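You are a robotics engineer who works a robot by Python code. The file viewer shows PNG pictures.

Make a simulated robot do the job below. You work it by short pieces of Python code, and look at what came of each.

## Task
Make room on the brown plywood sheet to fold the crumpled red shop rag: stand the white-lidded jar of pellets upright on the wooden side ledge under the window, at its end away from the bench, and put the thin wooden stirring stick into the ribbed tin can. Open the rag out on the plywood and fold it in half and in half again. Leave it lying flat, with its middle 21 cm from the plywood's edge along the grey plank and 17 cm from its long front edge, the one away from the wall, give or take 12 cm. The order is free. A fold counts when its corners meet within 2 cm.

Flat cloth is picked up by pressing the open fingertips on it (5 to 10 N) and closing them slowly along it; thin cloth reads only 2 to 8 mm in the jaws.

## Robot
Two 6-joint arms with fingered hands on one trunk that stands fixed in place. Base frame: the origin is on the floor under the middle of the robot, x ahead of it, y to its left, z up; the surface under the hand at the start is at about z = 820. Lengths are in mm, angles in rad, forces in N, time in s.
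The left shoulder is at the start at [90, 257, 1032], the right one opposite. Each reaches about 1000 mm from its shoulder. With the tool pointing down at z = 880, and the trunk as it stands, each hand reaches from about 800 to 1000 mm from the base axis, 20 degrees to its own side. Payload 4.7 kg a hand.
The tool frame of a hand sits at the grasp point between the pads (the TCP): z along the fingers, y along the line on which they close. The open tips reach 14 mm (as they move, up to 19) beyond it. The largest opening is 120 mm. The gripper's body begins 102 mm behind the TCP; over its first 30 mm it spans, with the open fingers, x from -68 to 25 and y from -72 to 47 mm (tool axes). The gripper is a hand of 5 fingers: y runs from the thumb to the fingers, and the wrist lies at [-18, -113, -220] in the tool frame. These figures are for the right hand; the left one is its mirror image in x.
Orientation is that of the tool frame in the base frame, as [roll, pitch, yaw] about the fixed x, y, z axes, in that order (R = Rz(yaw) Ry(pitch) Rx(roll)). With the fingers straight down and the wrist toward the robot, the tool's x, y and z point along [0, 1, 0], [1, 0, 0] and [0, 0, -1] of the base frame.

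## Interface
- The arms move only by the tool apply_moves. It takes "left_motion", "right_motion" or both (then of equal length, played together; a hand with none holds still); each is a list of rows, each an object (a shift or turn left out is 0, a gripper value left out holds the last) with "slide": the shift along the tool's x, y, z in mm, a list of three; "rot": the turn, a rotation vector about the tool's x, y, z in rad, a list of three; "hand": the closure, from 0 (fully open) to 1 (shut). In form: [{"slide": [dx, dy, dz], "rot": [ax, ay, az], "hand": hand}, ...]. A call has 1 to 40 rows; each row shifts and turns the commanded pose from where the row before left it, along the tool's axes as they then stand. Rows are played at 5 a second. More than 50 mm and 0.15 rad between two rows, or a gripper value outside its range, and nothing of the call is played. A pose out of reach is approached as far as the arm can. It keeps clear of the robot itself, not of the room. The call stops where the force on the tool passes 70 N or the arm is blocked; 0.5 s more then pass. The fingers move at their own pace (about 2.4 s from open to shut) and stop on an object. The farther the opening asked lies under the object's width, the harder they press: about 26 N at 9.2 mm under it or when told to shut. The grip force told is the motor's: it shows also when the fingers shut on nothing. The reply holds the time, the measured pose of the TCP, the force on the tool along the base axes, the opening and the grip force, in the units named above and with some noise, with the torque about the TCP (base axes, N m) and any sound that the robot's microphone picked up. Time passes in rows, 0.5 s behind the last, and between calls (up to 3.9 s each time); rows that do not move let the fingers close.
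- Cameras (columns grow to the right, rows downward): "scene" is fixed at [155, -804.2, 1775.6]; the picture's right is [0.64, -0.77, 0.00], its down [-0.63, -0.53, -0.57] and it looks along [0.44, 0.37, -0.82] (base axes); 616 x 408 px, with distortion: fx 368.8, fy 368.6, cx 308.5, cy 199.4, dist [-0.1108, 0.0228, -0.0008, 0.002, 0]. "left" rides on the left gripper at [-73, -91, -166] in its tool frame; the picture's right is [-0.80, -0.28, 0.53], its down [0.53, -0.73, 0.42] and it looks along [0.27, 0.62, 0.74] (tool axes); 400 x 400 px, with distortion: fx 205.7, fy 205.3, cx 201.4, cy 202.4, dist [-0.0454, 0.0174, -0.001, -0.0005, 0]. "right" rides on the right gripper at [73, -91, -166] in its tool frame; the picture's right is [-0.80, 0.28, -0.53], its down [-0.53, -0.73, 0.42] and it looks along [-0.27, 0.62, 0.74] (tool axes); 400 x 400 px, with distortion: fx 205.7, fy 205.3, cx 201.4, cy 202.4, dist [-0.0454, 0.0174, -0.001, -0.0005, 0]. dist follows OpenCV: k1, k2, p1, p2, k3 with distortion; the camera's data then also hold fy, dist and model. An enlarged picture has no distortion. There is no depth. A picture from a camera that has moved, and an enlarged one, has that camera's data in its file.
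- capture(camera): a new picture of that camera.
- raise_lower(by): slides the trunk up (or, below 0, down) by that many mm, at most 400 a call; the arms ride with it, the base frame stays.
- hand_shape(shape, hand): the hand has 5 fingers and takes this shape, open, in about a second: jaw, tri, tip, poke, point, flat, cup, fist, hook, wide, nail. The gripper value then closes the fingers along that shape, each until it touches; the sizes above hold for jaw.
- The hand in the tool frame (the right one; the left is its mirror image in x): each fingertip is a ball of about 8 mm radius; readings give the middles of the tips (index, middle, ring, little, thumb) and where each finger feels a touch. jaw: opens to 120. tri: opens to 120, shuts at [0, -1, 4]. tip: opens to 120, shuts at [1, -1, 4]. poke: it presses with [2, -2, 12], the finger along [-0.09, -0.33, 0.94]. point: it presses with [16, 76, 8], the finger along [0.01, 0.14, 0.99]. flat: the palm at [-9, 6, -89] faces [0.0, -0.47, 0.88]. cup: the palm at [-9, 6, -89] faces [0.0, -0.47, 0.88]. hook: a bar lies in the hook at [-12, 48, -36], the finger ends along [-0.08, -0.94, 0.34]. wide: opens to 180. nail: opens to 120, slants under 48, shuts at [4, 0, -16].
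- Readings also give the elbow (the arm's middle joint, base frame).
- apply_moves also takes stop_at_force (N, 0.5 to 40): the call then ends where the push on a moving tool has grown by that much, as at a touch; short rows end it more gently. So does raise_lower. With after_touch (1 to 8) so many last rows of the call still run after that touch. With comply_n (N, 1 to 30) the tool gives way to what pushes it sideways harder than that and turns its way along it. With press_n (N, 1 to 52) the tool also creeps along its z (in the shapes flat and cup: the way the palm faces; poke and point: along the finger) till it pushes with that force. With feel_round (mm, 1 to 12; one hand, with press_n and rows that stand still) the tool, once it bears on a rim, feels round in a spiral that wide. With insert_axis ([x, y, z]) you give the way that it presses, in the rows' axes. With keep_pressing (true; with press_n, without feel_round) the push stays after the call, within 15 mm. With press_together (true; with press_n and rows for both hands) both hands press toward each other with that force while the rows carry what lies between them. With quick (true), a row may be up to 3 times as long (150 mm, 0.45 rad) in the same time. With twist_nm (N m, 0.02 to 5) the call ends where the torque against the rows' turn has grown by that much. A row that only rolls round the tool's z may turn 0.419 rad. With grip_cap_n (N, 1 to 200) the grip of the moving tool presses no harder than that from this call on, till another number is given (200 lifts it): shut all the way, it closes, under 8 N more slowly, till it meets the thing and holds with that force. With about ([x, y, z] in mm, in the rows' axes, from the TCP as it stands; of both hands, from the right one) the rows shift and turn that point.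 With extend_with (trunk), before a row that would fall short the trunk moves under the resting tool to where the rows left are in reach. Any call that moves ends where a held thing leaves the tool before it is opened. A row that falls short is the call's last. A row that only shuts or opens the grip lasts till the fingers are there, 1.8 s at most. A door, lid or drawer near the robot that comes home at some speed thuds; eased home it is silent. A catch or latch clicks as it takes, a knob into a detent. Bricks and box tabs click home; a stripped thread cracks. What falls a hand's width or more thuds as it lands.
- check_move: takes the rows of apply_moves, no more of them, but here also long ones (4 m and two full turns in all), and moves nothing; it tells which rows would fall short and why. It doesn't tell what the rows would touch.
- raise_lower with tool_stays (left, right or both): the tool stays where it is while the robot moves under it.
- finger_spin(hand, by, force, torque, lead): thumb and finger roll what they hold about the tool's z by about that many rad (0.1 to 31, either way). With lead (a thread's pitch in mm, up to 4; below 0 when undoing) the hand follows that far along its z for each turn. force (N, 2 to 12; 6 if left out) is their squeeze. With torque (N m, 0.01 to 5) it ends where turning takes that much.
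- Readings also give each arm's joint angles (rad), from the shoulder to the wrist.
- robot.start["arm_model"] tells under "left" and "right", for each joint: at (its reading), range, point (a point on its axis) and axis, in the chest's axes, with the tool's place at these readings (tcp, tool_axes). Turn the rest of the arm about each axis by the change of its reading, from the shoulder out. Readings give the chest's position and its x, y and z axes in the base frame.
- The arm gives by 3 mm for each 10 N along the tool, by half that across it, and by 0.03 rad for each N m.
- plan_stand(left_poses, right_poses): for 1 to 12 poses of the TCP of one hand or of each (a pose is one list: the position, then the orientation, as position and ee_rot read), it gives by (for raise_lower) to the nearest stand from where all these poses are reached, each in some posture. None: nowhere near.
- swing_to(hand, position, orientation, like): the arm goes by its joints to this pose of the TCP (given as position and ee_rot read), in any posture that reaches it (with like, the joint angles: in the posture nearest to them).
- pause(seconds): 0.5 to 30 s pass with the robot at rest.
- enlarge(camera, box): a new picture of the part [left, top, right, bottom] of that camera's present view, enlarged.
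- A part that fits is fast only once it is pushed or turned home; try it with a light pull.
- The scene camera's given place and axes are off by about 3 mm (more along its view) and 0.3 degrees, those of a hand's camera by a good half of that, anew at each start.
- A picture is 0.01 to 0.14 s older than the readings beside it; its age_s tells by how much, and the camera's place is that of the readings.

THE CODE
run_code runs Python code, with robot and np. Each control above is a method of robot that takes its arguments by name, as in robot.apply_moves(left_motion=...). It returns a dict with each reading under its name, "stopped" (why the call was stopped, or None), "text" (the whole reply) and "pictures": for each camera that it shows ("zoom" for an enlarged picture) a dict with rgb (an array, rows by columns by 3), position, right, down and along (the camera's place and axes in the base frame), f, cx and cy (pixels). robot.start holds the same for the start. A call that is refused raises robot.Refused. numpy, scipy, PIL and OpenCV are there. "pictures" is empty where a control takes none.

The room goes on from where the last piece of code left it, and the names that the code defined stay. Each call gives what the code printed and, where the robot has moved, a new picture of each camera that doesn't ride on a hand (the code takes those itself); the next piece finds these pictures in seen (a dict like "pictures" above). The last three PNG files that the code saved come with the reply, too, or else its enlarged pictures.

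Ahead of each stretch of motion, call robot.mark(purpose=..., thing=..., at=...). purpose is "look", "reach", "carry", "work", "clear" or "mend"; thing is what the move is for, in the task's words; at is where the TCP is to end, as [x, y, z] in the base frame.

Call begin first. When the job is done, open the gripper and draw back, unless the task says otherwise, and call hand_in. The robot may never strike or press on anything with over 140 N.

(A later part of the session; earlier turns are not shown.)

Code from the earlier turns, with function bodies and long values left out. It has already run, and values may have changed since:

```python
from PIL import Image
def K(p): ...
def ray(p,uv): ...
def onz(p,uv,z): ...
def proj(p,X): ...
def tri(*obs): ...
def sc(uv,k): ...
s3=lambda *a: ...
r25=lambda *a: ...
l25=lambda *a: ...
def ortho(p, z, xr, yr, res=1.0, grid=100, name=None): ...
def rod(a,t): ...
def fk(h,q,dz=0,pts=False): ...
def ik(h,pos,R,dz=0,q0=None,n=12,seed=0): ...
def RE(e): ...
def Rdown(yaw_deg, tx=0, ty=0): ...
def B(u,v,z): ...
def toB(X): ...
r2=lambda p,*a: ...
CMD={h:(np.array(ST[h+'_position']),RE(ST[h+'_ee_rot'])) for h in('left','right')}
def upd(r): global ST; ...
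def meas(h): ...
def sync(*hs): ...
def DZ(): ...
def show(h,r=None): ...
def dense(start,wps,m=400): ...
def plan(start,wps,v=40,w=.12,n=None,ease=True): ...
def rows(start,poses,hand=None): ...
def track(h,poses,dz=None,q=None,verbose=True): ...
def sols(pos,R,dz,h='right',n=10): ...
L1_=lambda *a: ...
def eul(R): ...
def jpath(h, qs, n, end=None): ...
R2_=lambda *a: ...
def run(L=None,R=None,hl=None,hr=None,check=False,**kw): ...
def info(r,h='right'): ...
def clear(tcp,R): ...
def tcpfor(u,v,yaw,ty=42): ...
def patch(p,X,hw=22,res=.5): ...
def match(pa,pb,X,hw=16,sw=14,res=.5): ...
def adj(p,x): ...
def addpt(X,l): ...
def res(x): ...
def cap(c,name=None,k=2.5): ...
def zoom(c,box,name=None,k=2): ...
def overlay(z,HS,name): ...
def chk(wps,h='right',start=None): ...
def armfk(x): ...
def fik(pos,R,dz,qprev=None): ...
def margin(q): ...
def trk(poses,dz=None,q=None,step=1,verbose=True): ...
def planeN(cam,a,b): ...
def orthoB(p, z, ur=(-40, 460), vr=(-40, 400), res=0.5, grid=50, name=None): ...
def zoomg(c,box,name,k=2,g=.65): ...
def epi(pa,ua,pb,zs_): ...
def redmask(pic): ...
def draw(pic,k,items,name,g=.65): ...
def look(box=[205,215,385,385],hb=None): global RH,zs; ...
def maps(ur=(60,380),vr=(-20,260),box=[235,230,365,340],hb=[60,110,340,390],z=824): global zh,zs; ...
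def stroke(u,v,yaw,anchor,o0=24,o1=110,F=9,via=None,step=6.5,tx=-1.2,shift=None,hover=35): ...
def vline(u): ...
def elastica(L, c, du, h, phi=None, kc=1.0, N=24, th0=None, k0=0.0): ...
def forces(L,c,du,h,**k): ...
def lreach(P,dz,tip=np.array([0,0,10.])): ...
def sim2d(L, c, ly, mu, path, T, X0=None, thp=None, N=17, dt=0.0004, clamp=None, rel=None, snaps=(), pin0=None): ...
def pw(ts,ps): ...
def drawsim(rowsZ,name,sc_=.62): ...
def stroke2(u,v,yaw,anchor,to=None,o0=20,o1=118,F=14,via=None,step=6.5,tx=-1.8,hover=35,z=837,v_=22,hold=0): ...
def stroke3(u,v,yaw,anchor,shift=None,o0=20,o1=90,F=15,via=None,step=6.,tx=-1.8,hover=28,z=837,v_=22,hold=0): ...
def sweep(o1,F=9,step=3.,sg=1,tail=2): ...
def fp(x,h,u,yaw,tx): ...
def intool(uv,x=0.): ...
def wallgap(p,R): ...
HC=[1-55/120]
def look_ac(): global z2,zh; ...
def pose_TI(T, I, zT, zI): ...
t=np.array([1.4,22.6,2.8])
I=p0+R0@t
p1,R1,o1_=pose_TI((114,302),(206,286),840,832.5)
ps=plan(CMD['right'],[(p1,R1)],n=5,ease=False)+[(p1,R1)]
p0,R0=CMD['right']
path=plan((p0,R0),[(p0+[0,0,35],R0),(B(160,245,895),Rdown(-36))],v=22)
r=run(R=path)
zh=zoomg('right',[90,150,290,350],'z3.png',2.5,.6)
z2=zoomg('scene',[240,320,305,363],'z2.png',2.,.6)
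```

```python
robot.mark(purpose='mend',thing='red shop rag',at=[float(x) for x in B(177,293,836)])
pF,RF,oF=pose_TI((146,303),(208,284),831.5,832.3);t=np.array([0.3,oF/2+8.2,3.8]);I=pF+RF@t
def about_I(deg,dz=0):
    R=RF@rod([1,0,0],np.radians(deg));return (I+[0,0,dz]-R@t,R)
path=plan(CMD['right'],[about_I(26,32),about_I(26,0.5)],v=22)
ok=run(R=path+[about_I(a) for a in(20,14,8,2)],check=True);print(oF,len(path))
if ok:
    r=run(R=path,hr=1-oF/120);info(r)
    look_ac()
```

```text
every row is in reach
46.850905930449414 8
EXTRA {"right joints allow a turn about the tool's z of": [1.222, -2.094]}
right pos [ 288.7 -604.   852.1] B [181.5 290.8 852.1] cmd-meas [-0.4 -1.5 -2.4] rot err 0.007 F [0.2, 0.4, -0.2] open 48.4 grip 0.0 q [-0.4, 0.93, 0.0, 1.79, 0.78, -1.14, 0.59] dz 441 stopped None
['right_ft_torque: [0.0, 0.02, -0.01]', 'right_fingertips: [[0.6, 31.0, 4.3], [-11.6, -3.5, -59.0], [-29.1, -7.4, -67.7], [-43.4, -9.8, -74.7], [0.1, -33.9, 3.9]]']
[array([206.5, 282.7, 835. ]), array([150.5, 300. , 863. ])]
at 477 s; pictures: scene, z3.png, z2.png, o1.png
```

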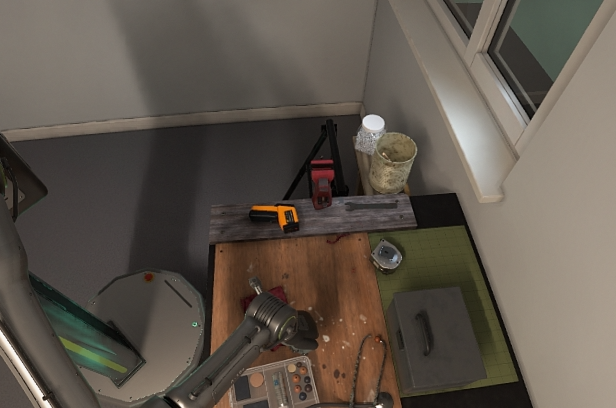

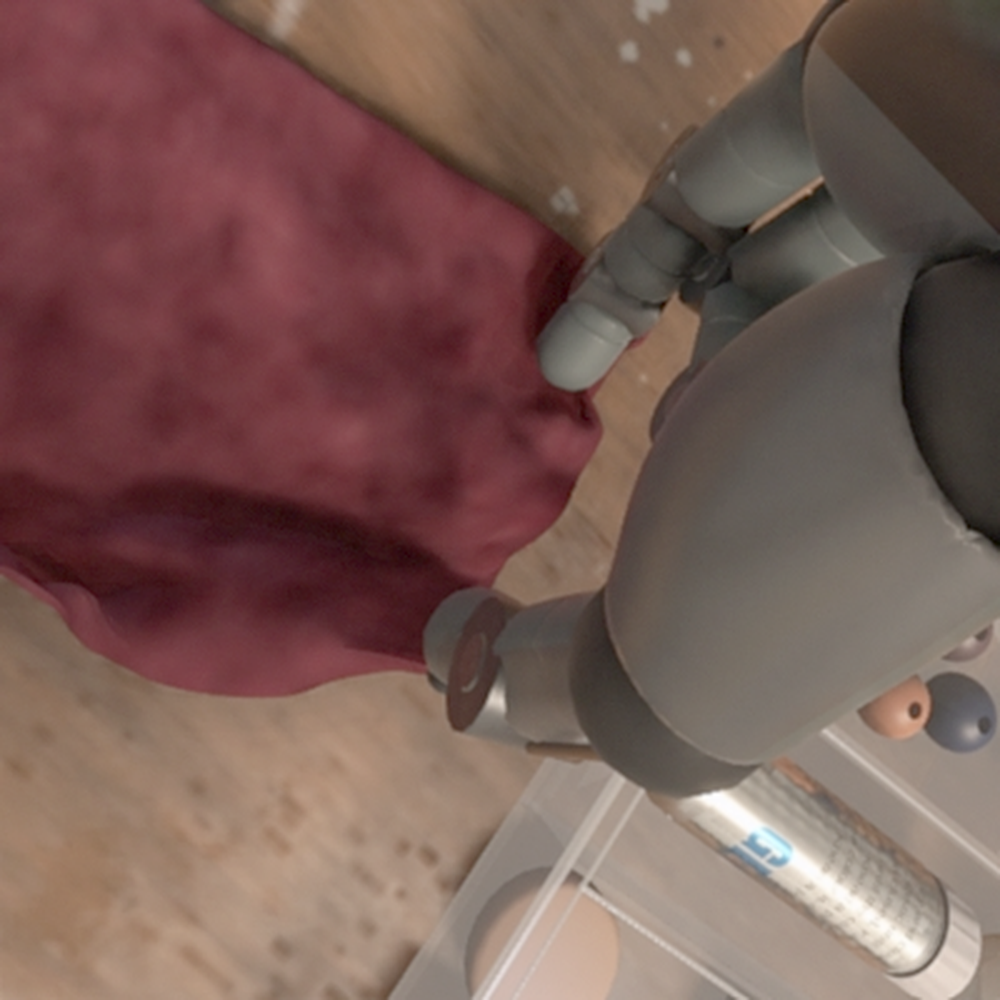

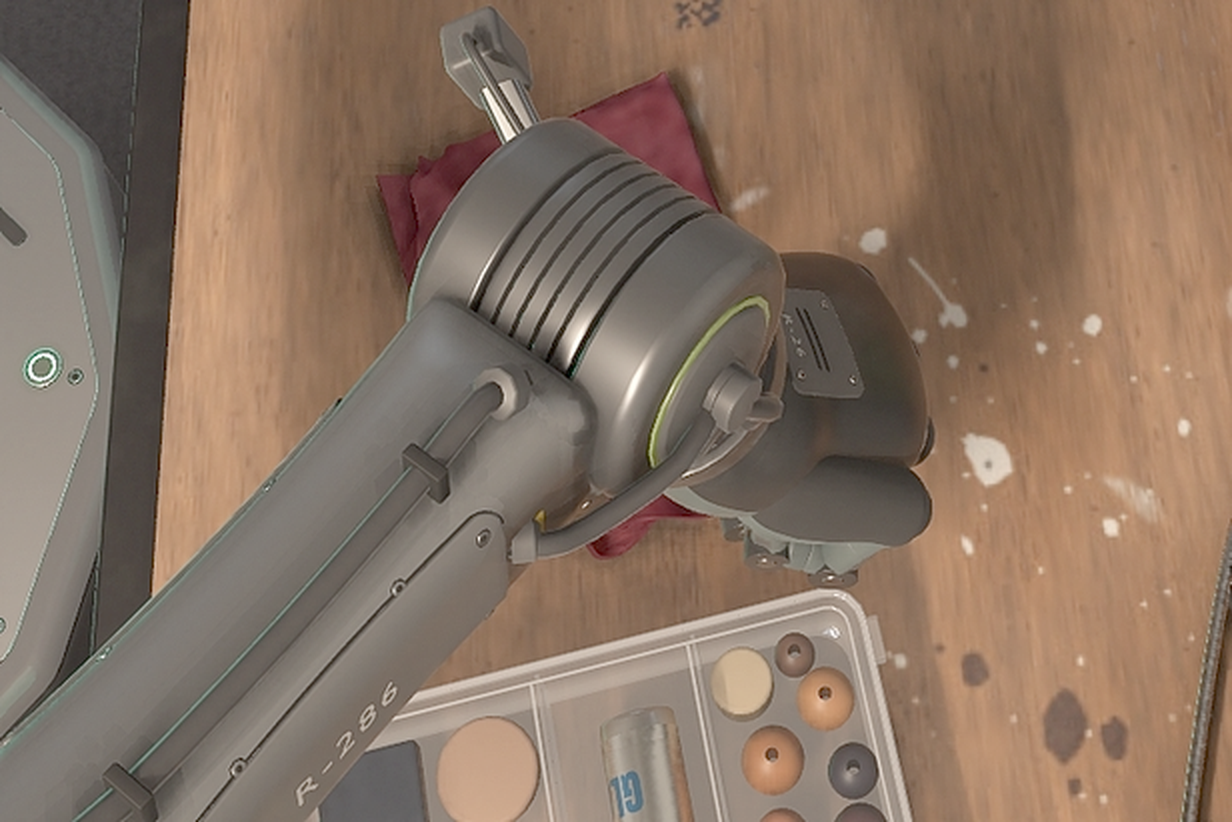

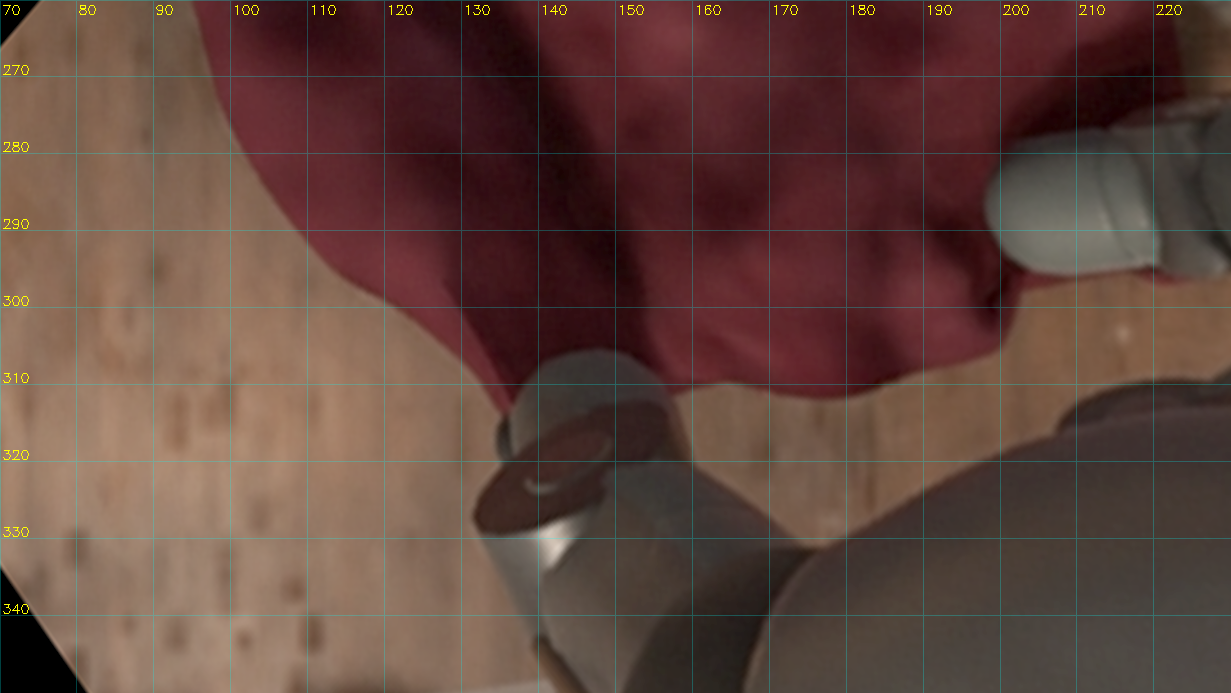

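```python
pF,RF,oF2=pose_TI((144.5,300.5),(207,283),831.3,832.3);t=np.array([0.3,oF/2+8.2,3.8]);I=pF+RF@t
ps=[about_I(a,dz) for a,dz in((26,0),(25,0),(21,0),(16,0),(11,0),(6,0),(2,0),(0,0),(0,0))]
r=run(R=ps,press_n=3,grip_cap_n=200);info(r)
look_ac()
```

```text
EXTRA {"right joints allow a turn about the tool's z of": [1.745, -0.524]}
right pos [ 282.4 -598.7  836.8] B [173.3 291.5 836.8] cmd-meas [0. 0. 0.] rot err 0.000 F [-0.2, 0.0, 2.3] open 47.8 grip 0.1 q [-0.61, 0.77, 0.0, 1.9, 0.18, -0.72, 0.88] dz 442 stopped None
['right_ft_torque: [0.01, 0.08, 0.04]', 'right_fingertips: [[0.7, 31.9, 4.0], [-10.6, -3.9, -56.1], [-29.3, -7.7, -66.3], [-43.3, -10.6, -73.5], [0.0, -33.1, 4.6]]']
[array([203.9, 282.3, 833.5]), array([141.5, 300.3, 831.5])]
at 480 s; pictures: scene, z3.png, z2.png, o1.png
```

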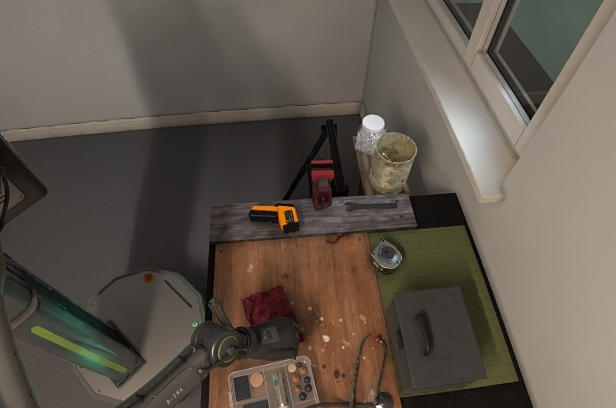

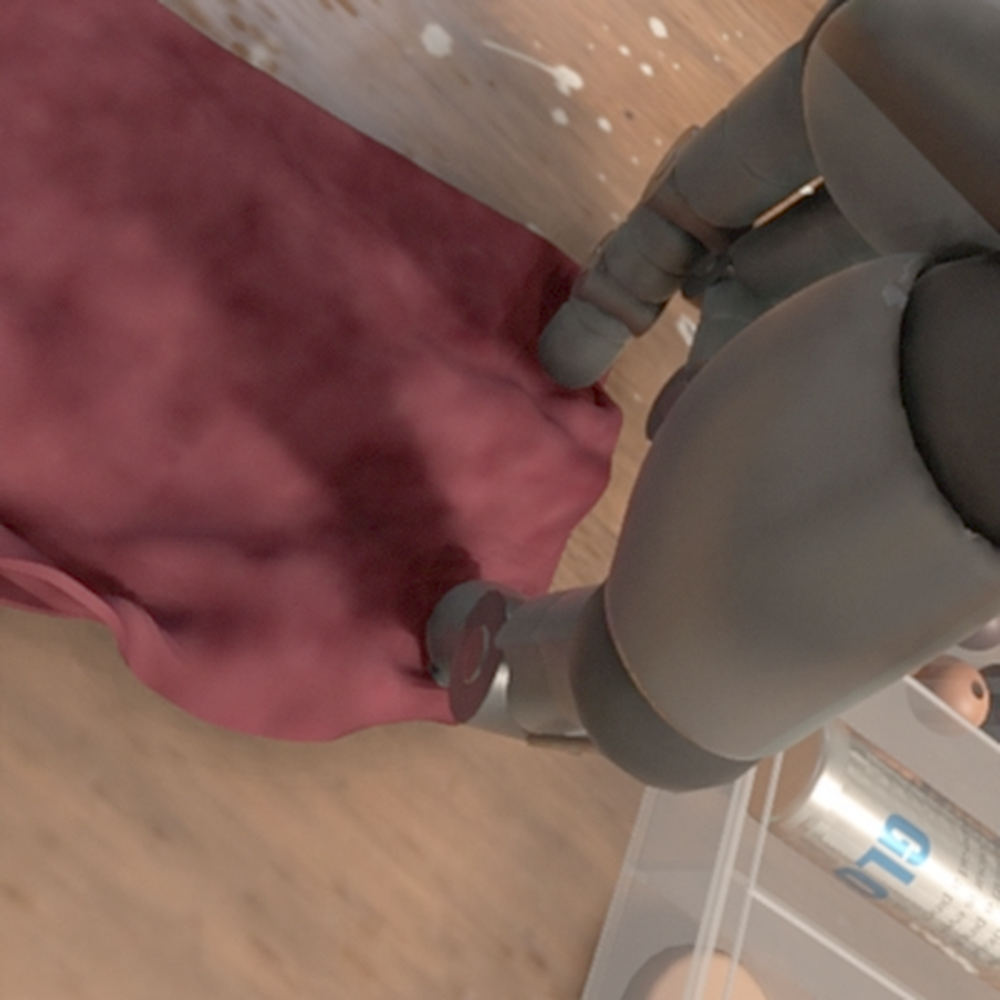

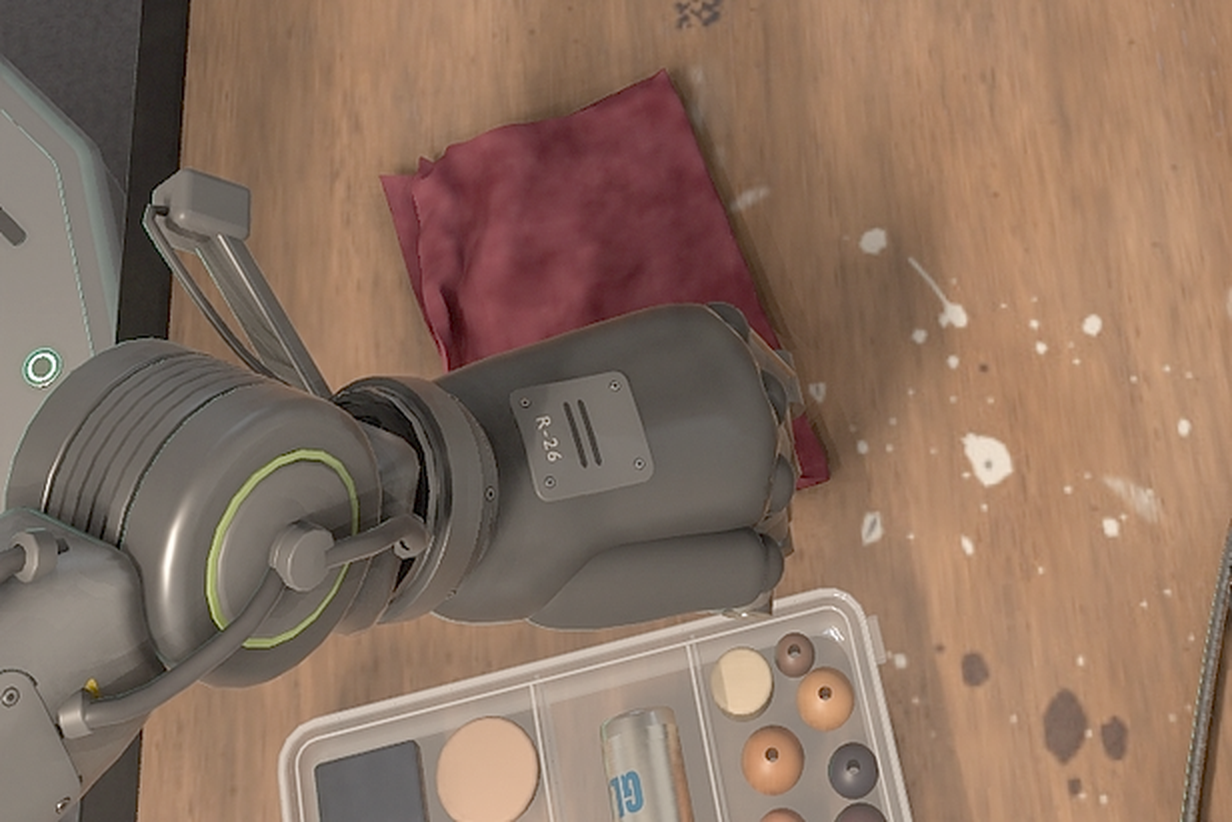

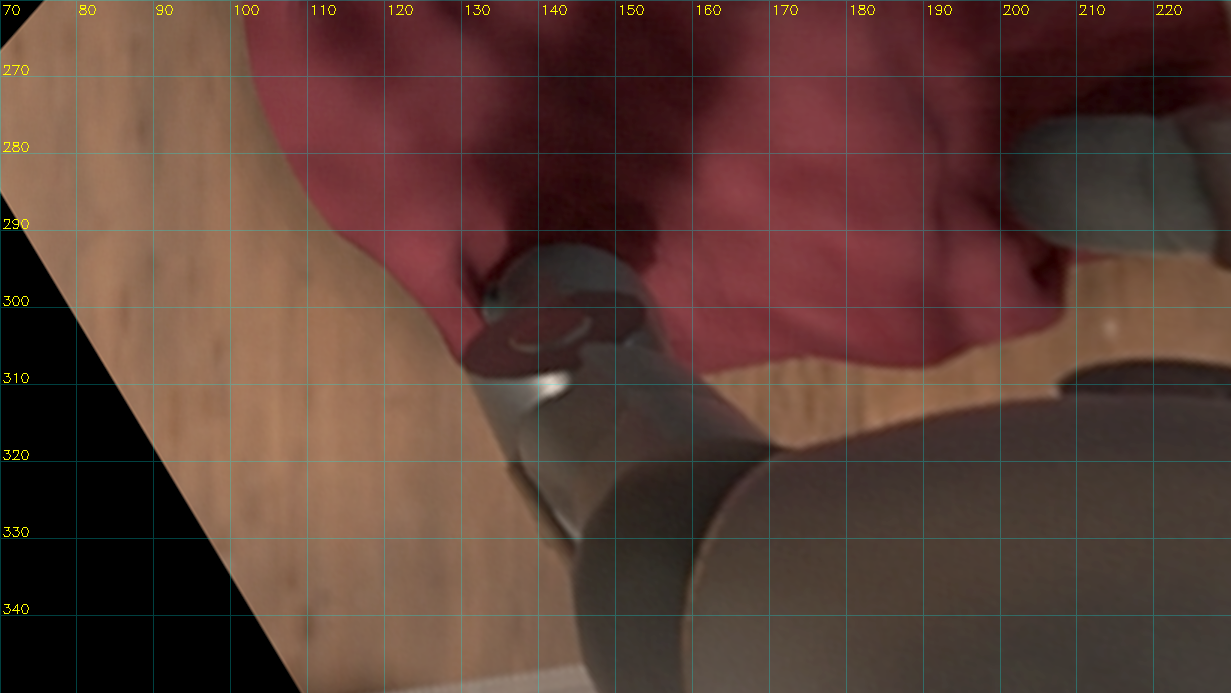

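```python
p0,R0=CMD['right'];yh=R0[:,1]*[1,1,0];o0=oF
os_=[o0]*3+[o0+5.5,o0+11,o0+17,o0+17,o0+17,o0+17]
r=run(R=[(p0+(o-o0)/2*yh,R0) for o in os_],hr=[1-o/120 for o in os_],press_n=9);info(r);HC[0]=1-(o0+17)/120
look_ac()
```

```text
EXTRA {'left_mean force': [-0.02, 0.05, -0.11], 'right_mean force': [-0.41, -0.44, 8.72], "right joints allow a turn about the tool's z of": [1.745, -0.524]}
right pos [ 289.  -603.4  834.5] B [181.3 290.2 834.5] cmd-meas [0. 0. 0.] rot err 0.000 F [-2.0, 0.6, 7.6] open 47.9 grip 3.0 q [-0.58, 0.78, 0.0, 1.88, 0.21, -0.72, 0.87] dz 440 stopped None
['right_ft_torque: [0.06, 0.19, -0.02]', 'right_fingertips: [[1.3, 29.9, 4.7], [-11.3, -4.0, -62.1], [-29.1, -8.0, -71.2], [-42.4, -8.4, -77.4], [0.7, -31.0, 3.4]]']
[array([209.8, 280.9, 830.3]), array([151.3, 297.9, 830.6])]
at 482 s; pictures: scene, z3.png, z2.png, o1.png
```

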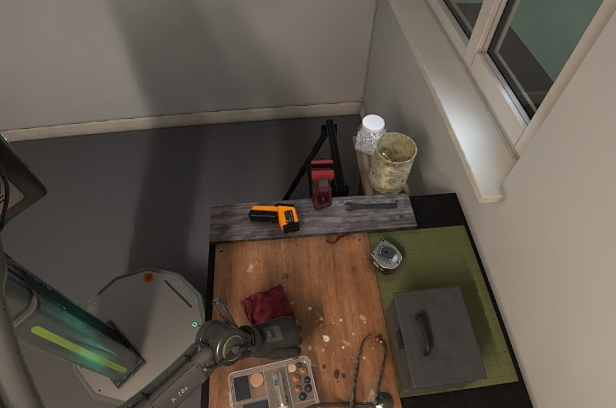

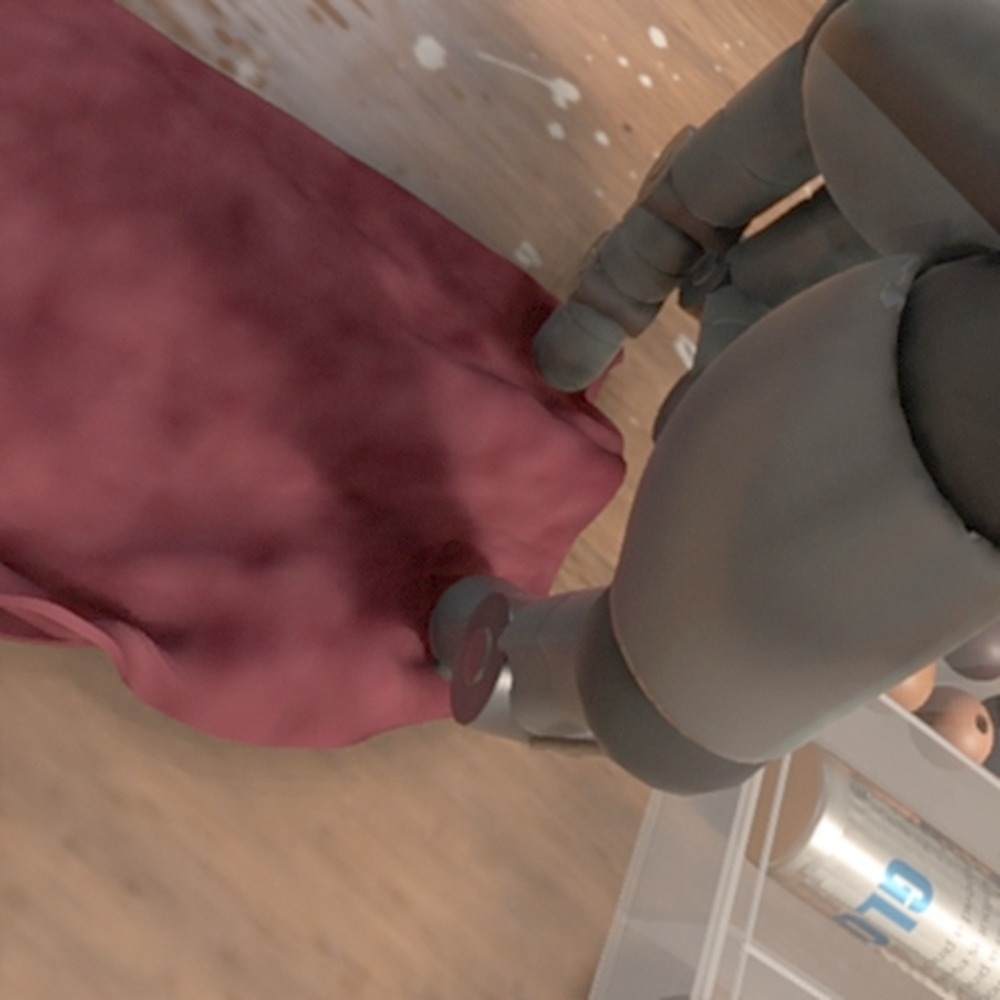

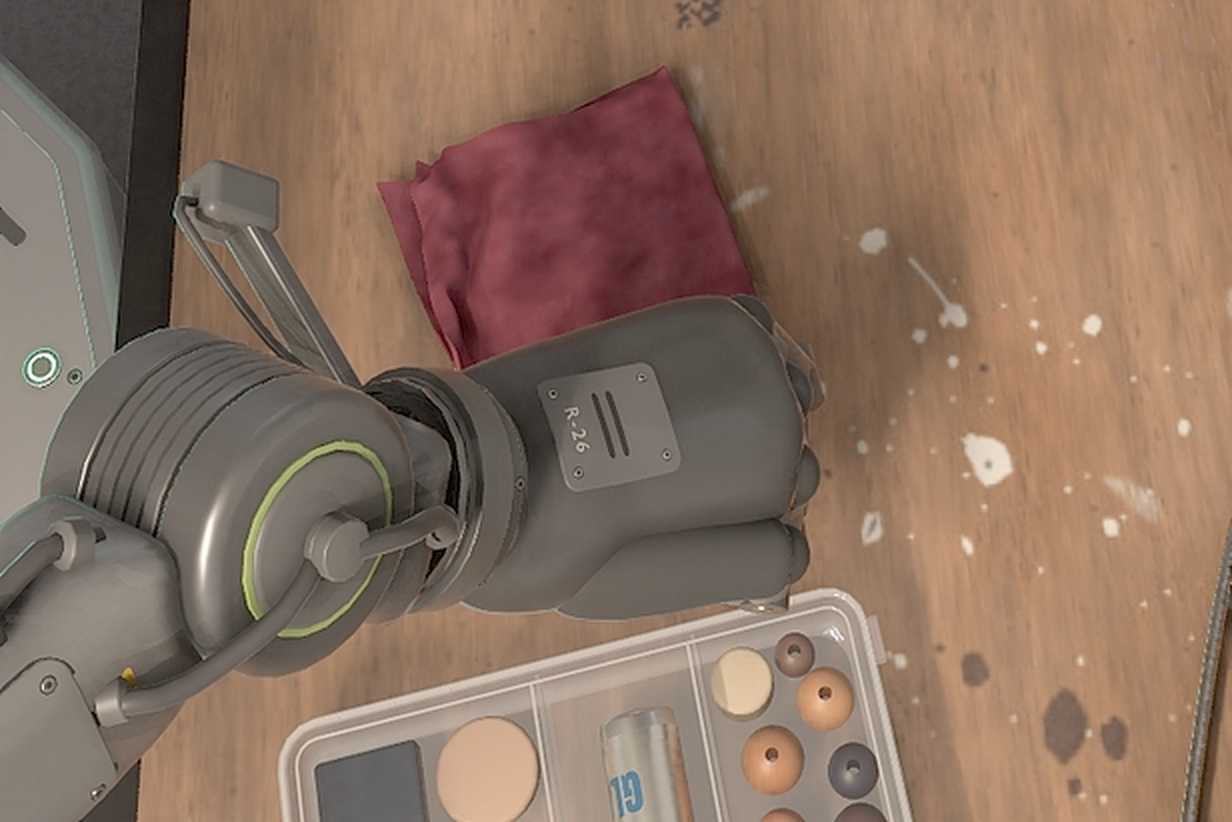

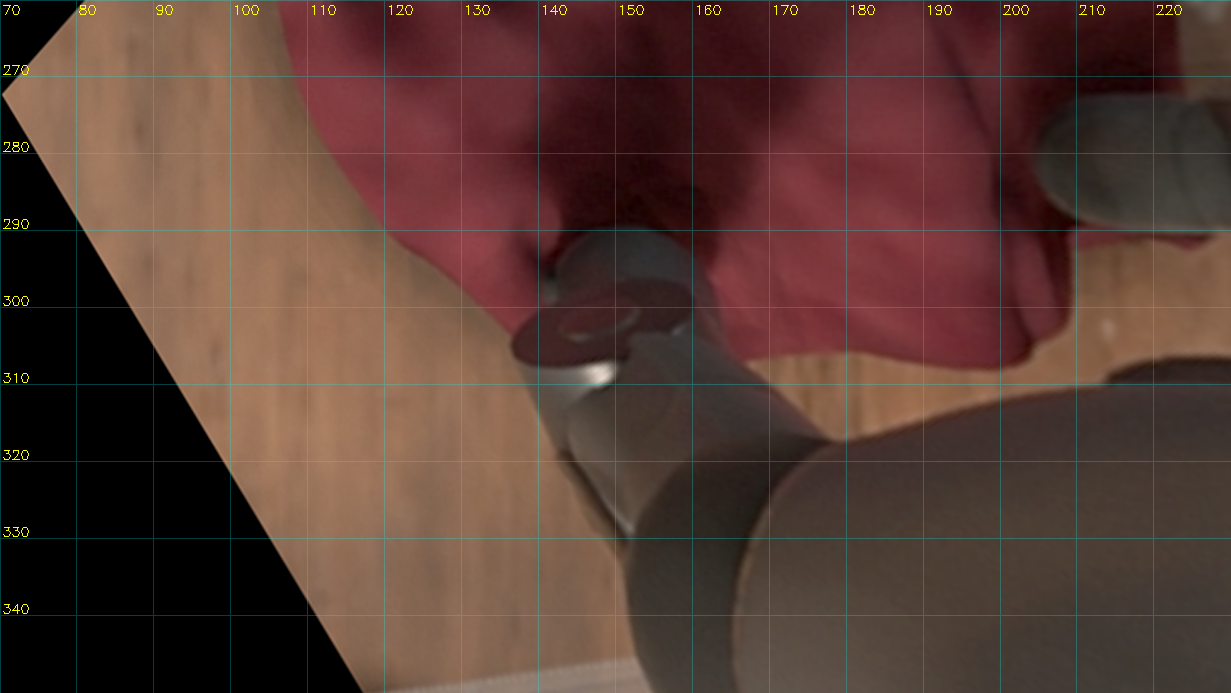

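```python
r=upd(robot.pause(seconds=0.5));print(r['right_opening'],r['right_grasp_force'],r['right_force']);info(r)
look_ac()
```

```text
45.2 1.1 [-0.5, 1.2, 7.3]
['right_ft_torque: [0.13, 0.19, -0.01]', 'right_fingertips: [[-0.2, 30.4, 3.3], [-10.2, -3.9, -62.8], [-29.5, -7.4, -71.8], [-43.8, -8.8, -78.8], [0.7, -31.0, 3.4]]']
[array([210.7, 281.7, 831.7]), array([151.4, 297.4, 830.6])]
at 483 s; pictures: scene, z3.png, z2.png, o1.png
```

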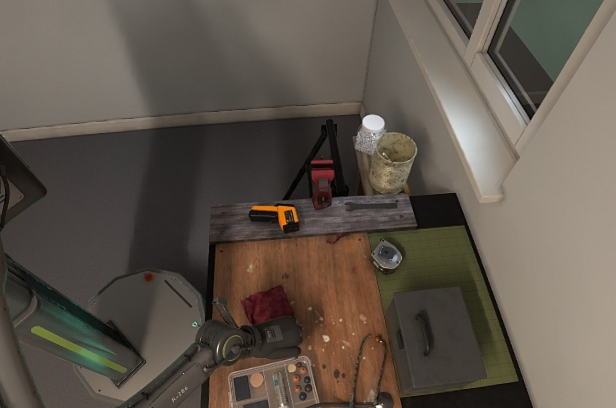

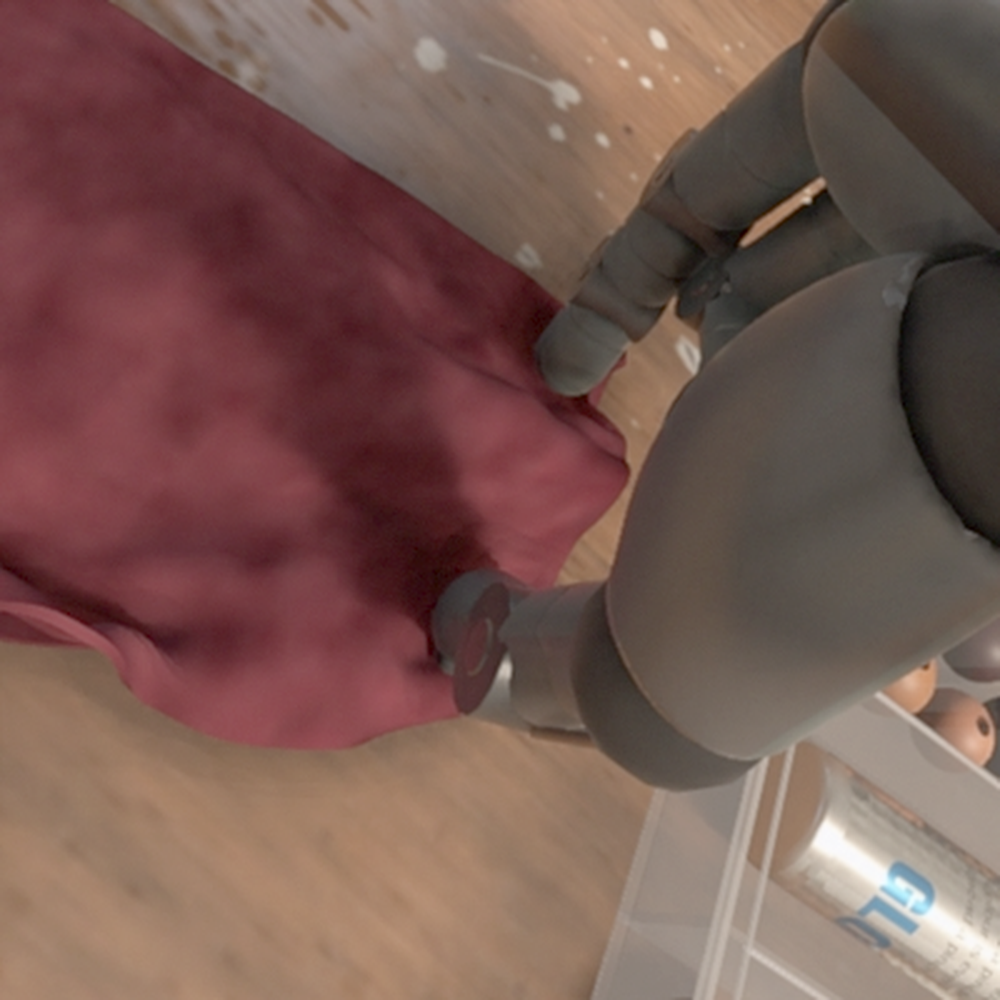

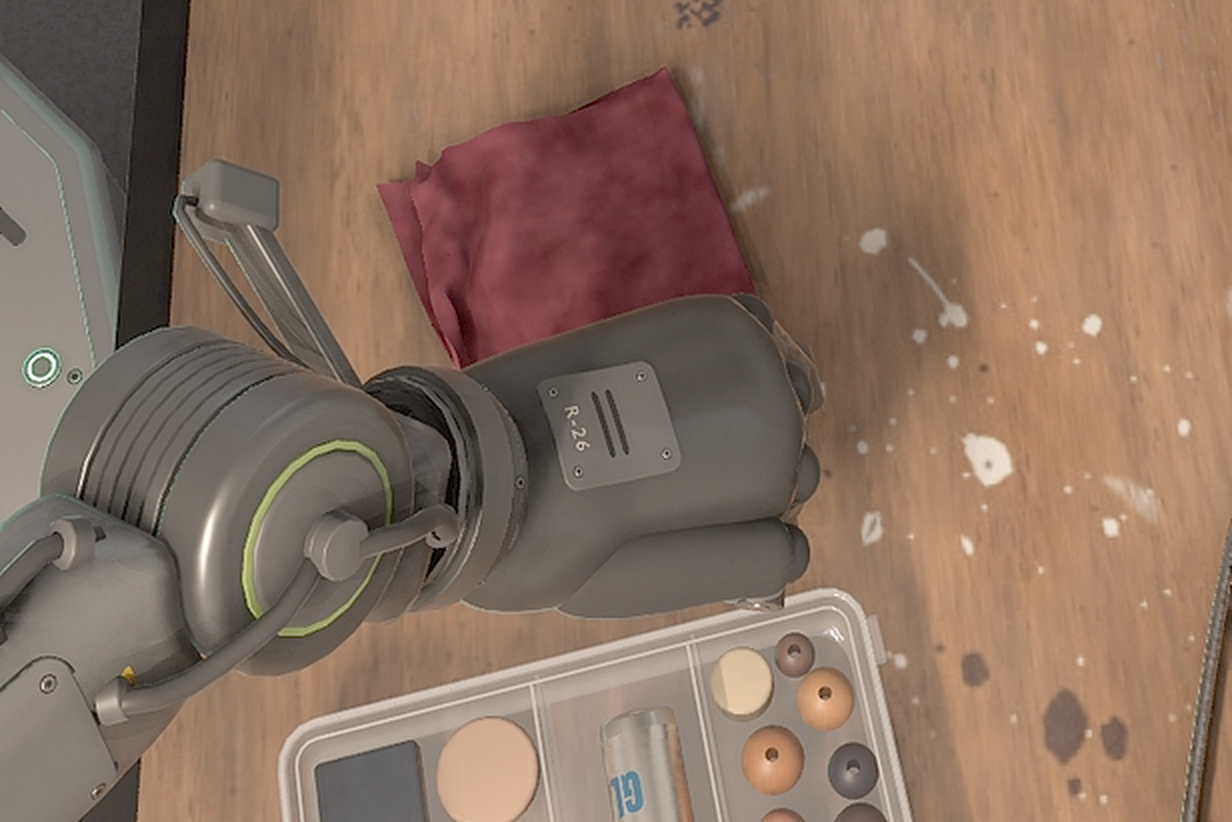

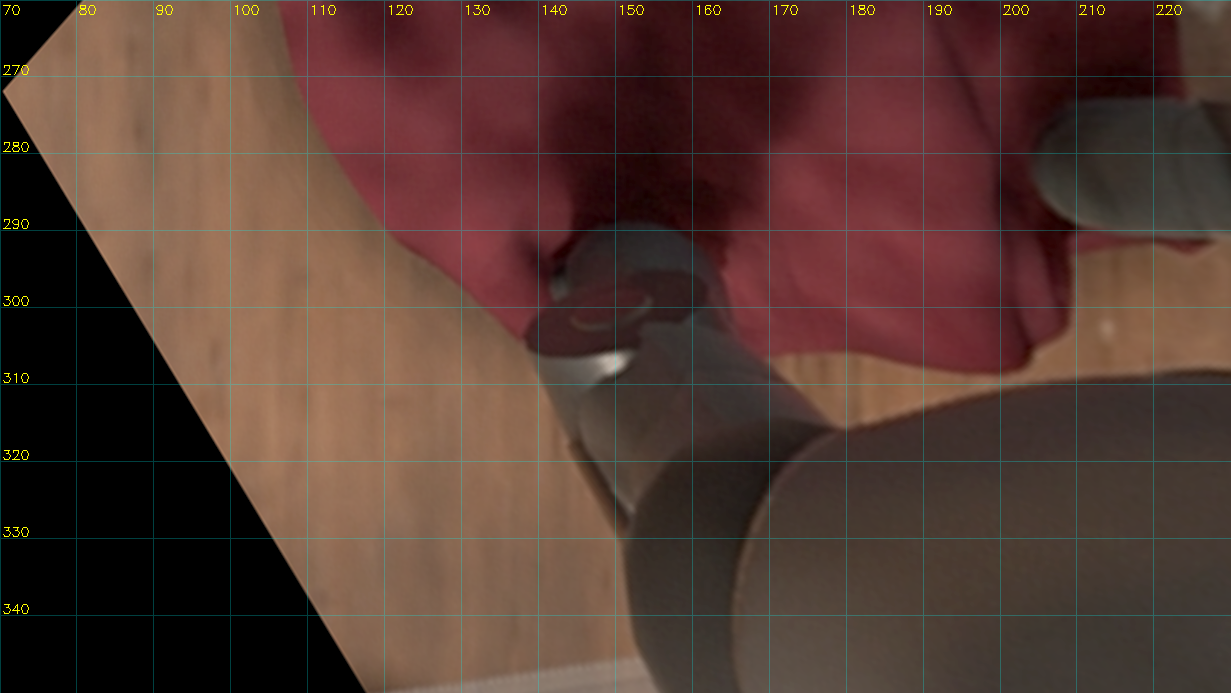

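```python
p0,R0=CMD['right'];p0=p0+[0,0,-1.5];yh=R0[:,1]*[1,1,0]
ps=[(p0+s*yh,R0) for s in(4,8,12,12,12)]
r=run(R=ps,hr=1-69/120);info(r);HC[0]=1-69/120
look_ac()
```

```text
EXTRA {'left_mean force': [0.05, -0.26, 0.0], 'right_mean force': [0.1, -0.16, 13.52], "right joints allow a turn about the tool's z of": [1.92, -0.349]}
right pos [ 301.7 -609.2  836.1] B [194.4 285.3 836.1] cmd-meas [-2.2 -0.1 -3.1] rot err 0.002 F [1.0, -0.5, 14.9] open 69.6 grip 0.0 q [-0.56, 0.79, 0.0, 1.86, 0.24, -0.73, 0.85] dz 440 stopped None
['right_ft_torque: [0.19, 0.4, 0.01]', 'right_fingertips: [[-0.7, 41.7, 4.9], [-9.6, -4.7, -55.9], [-29.2, -9.2, -65.7], [-43.0, -9.4, -74.3], [0.2, -43.6, 4.0]]']
[array([234.8, 274.6, 831.8]), array([152.4, 297. , 831.5])]
at 484 s; pictures: scene, z3.png, z2.png, o1.png
```

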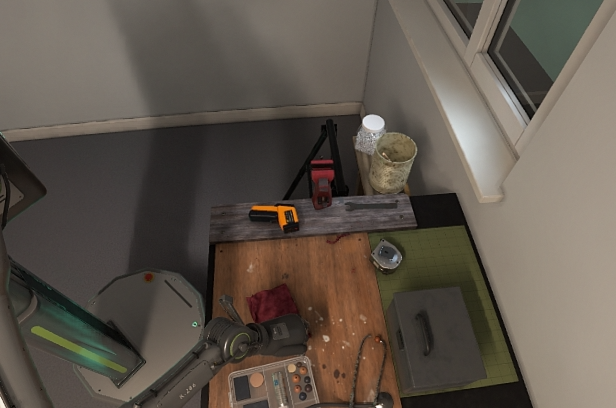

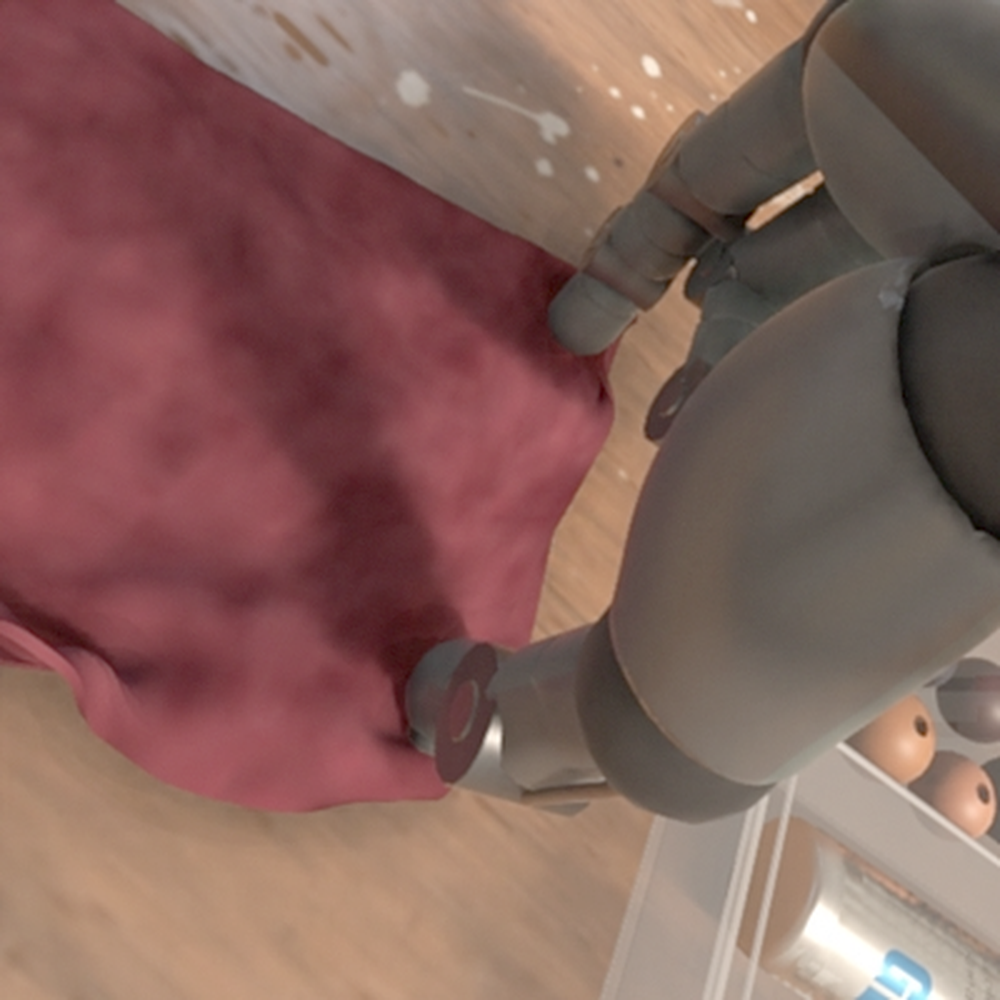

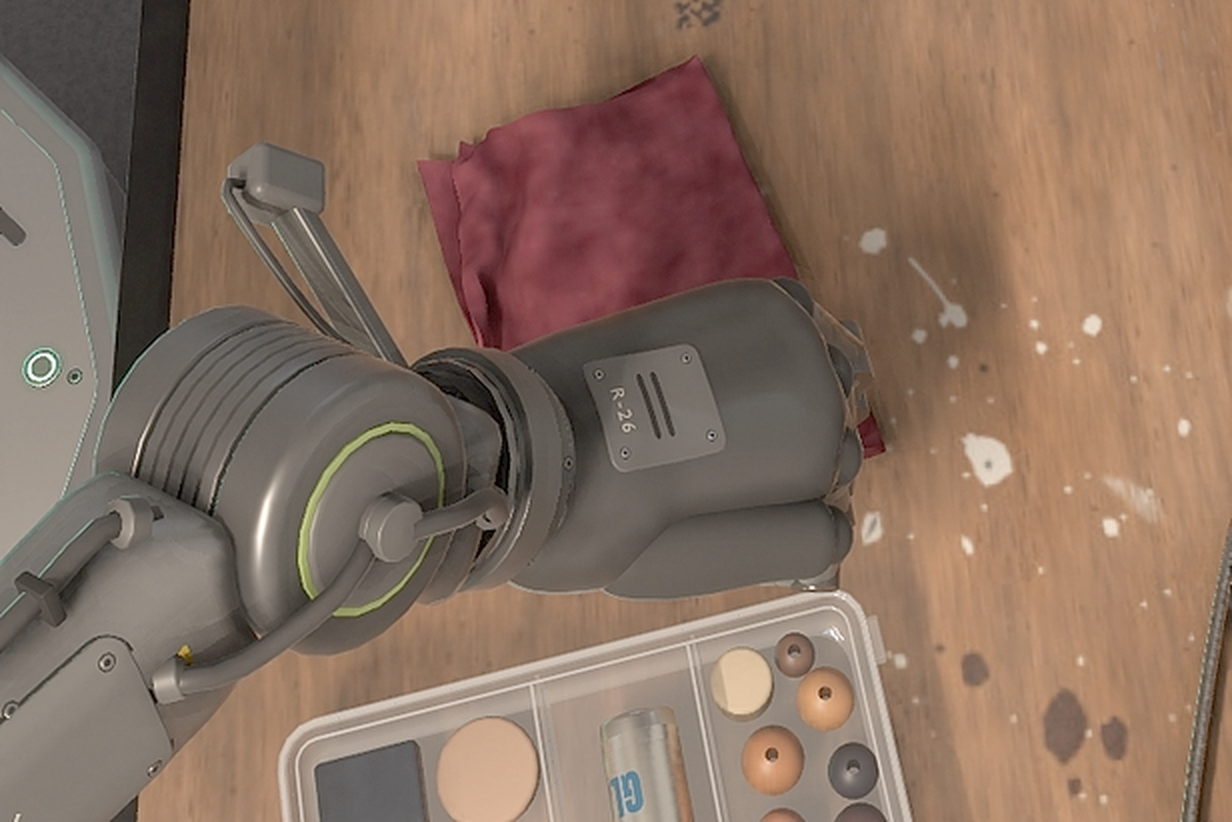

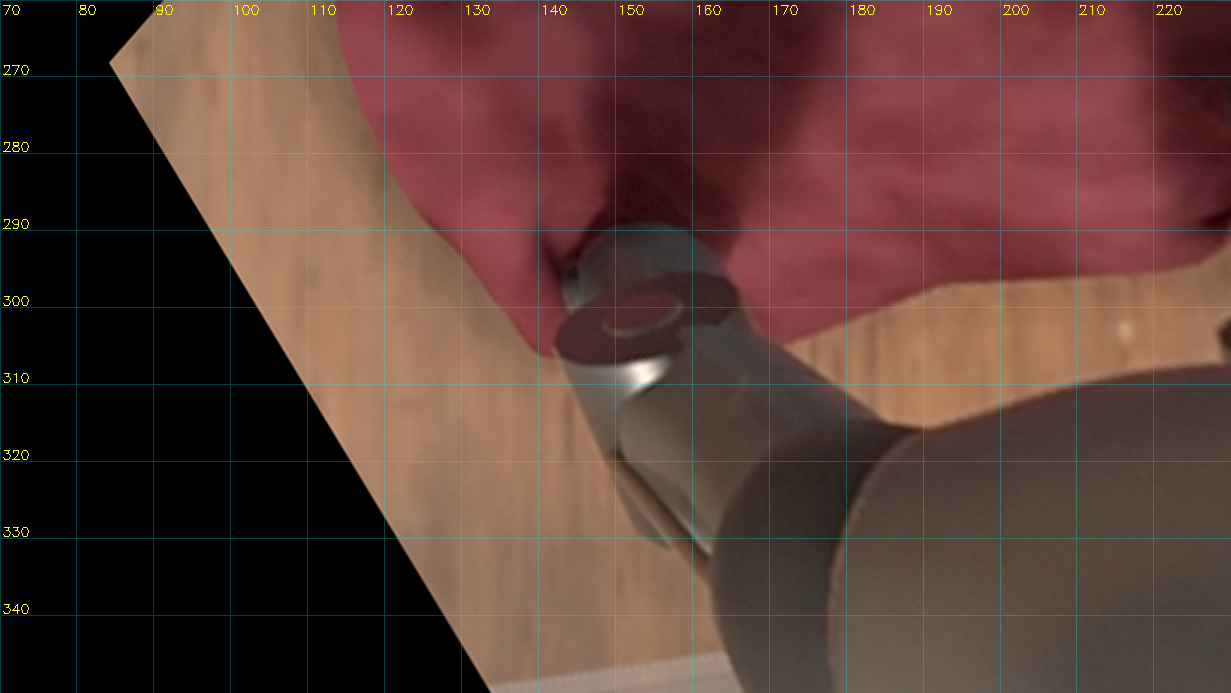

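```python
p0,R0=CMD['right'];yh=R0[:,1]*[1,1,0]
ps=[(p0+s*yh+[0,0,.5],R0) for s in(3,3,3)]
r=run(R=ps,hr=1-76/120);info(r);HC[0]=1-76/120
look_ac()
```

```text
EXTRA {'left_mean force': [-0.16, 0.16, 0.19], 'right_mean force': [0.81, -0.65, 10.66], "right joints allow a turn about the tool's z of": [1.92, -0.524]}
right pos [ 301.9 -611.   834.9] B [195.8 286.4 834.9] cmd-meas [ 0.2  0.3 -1.4] rot err 0.006 F [1.1, -1.1, 9.5] open 77.5 grip 9.6 q [-0.55, 0.79, 0.0, 1.85, 0.25, -0.73, 0.84] dz 442 stopped None
['right_ft_torque: [0.21, 0.39, -0.02]', 'right_fingertips: [[1.5, 45.9, 5.4], [-11.0, -4.7, -56.9], [-29.2, -9.2, -65.7], [-43.2, -9.4, -74.0], [0.6, -47.9, 3.4]]']
[array([239.6, 272.6, 829.9]), array([149.5, 298.8, 831. ])]
at 486 s; pictures: scene, z3.png, z2.png, o1.png
```

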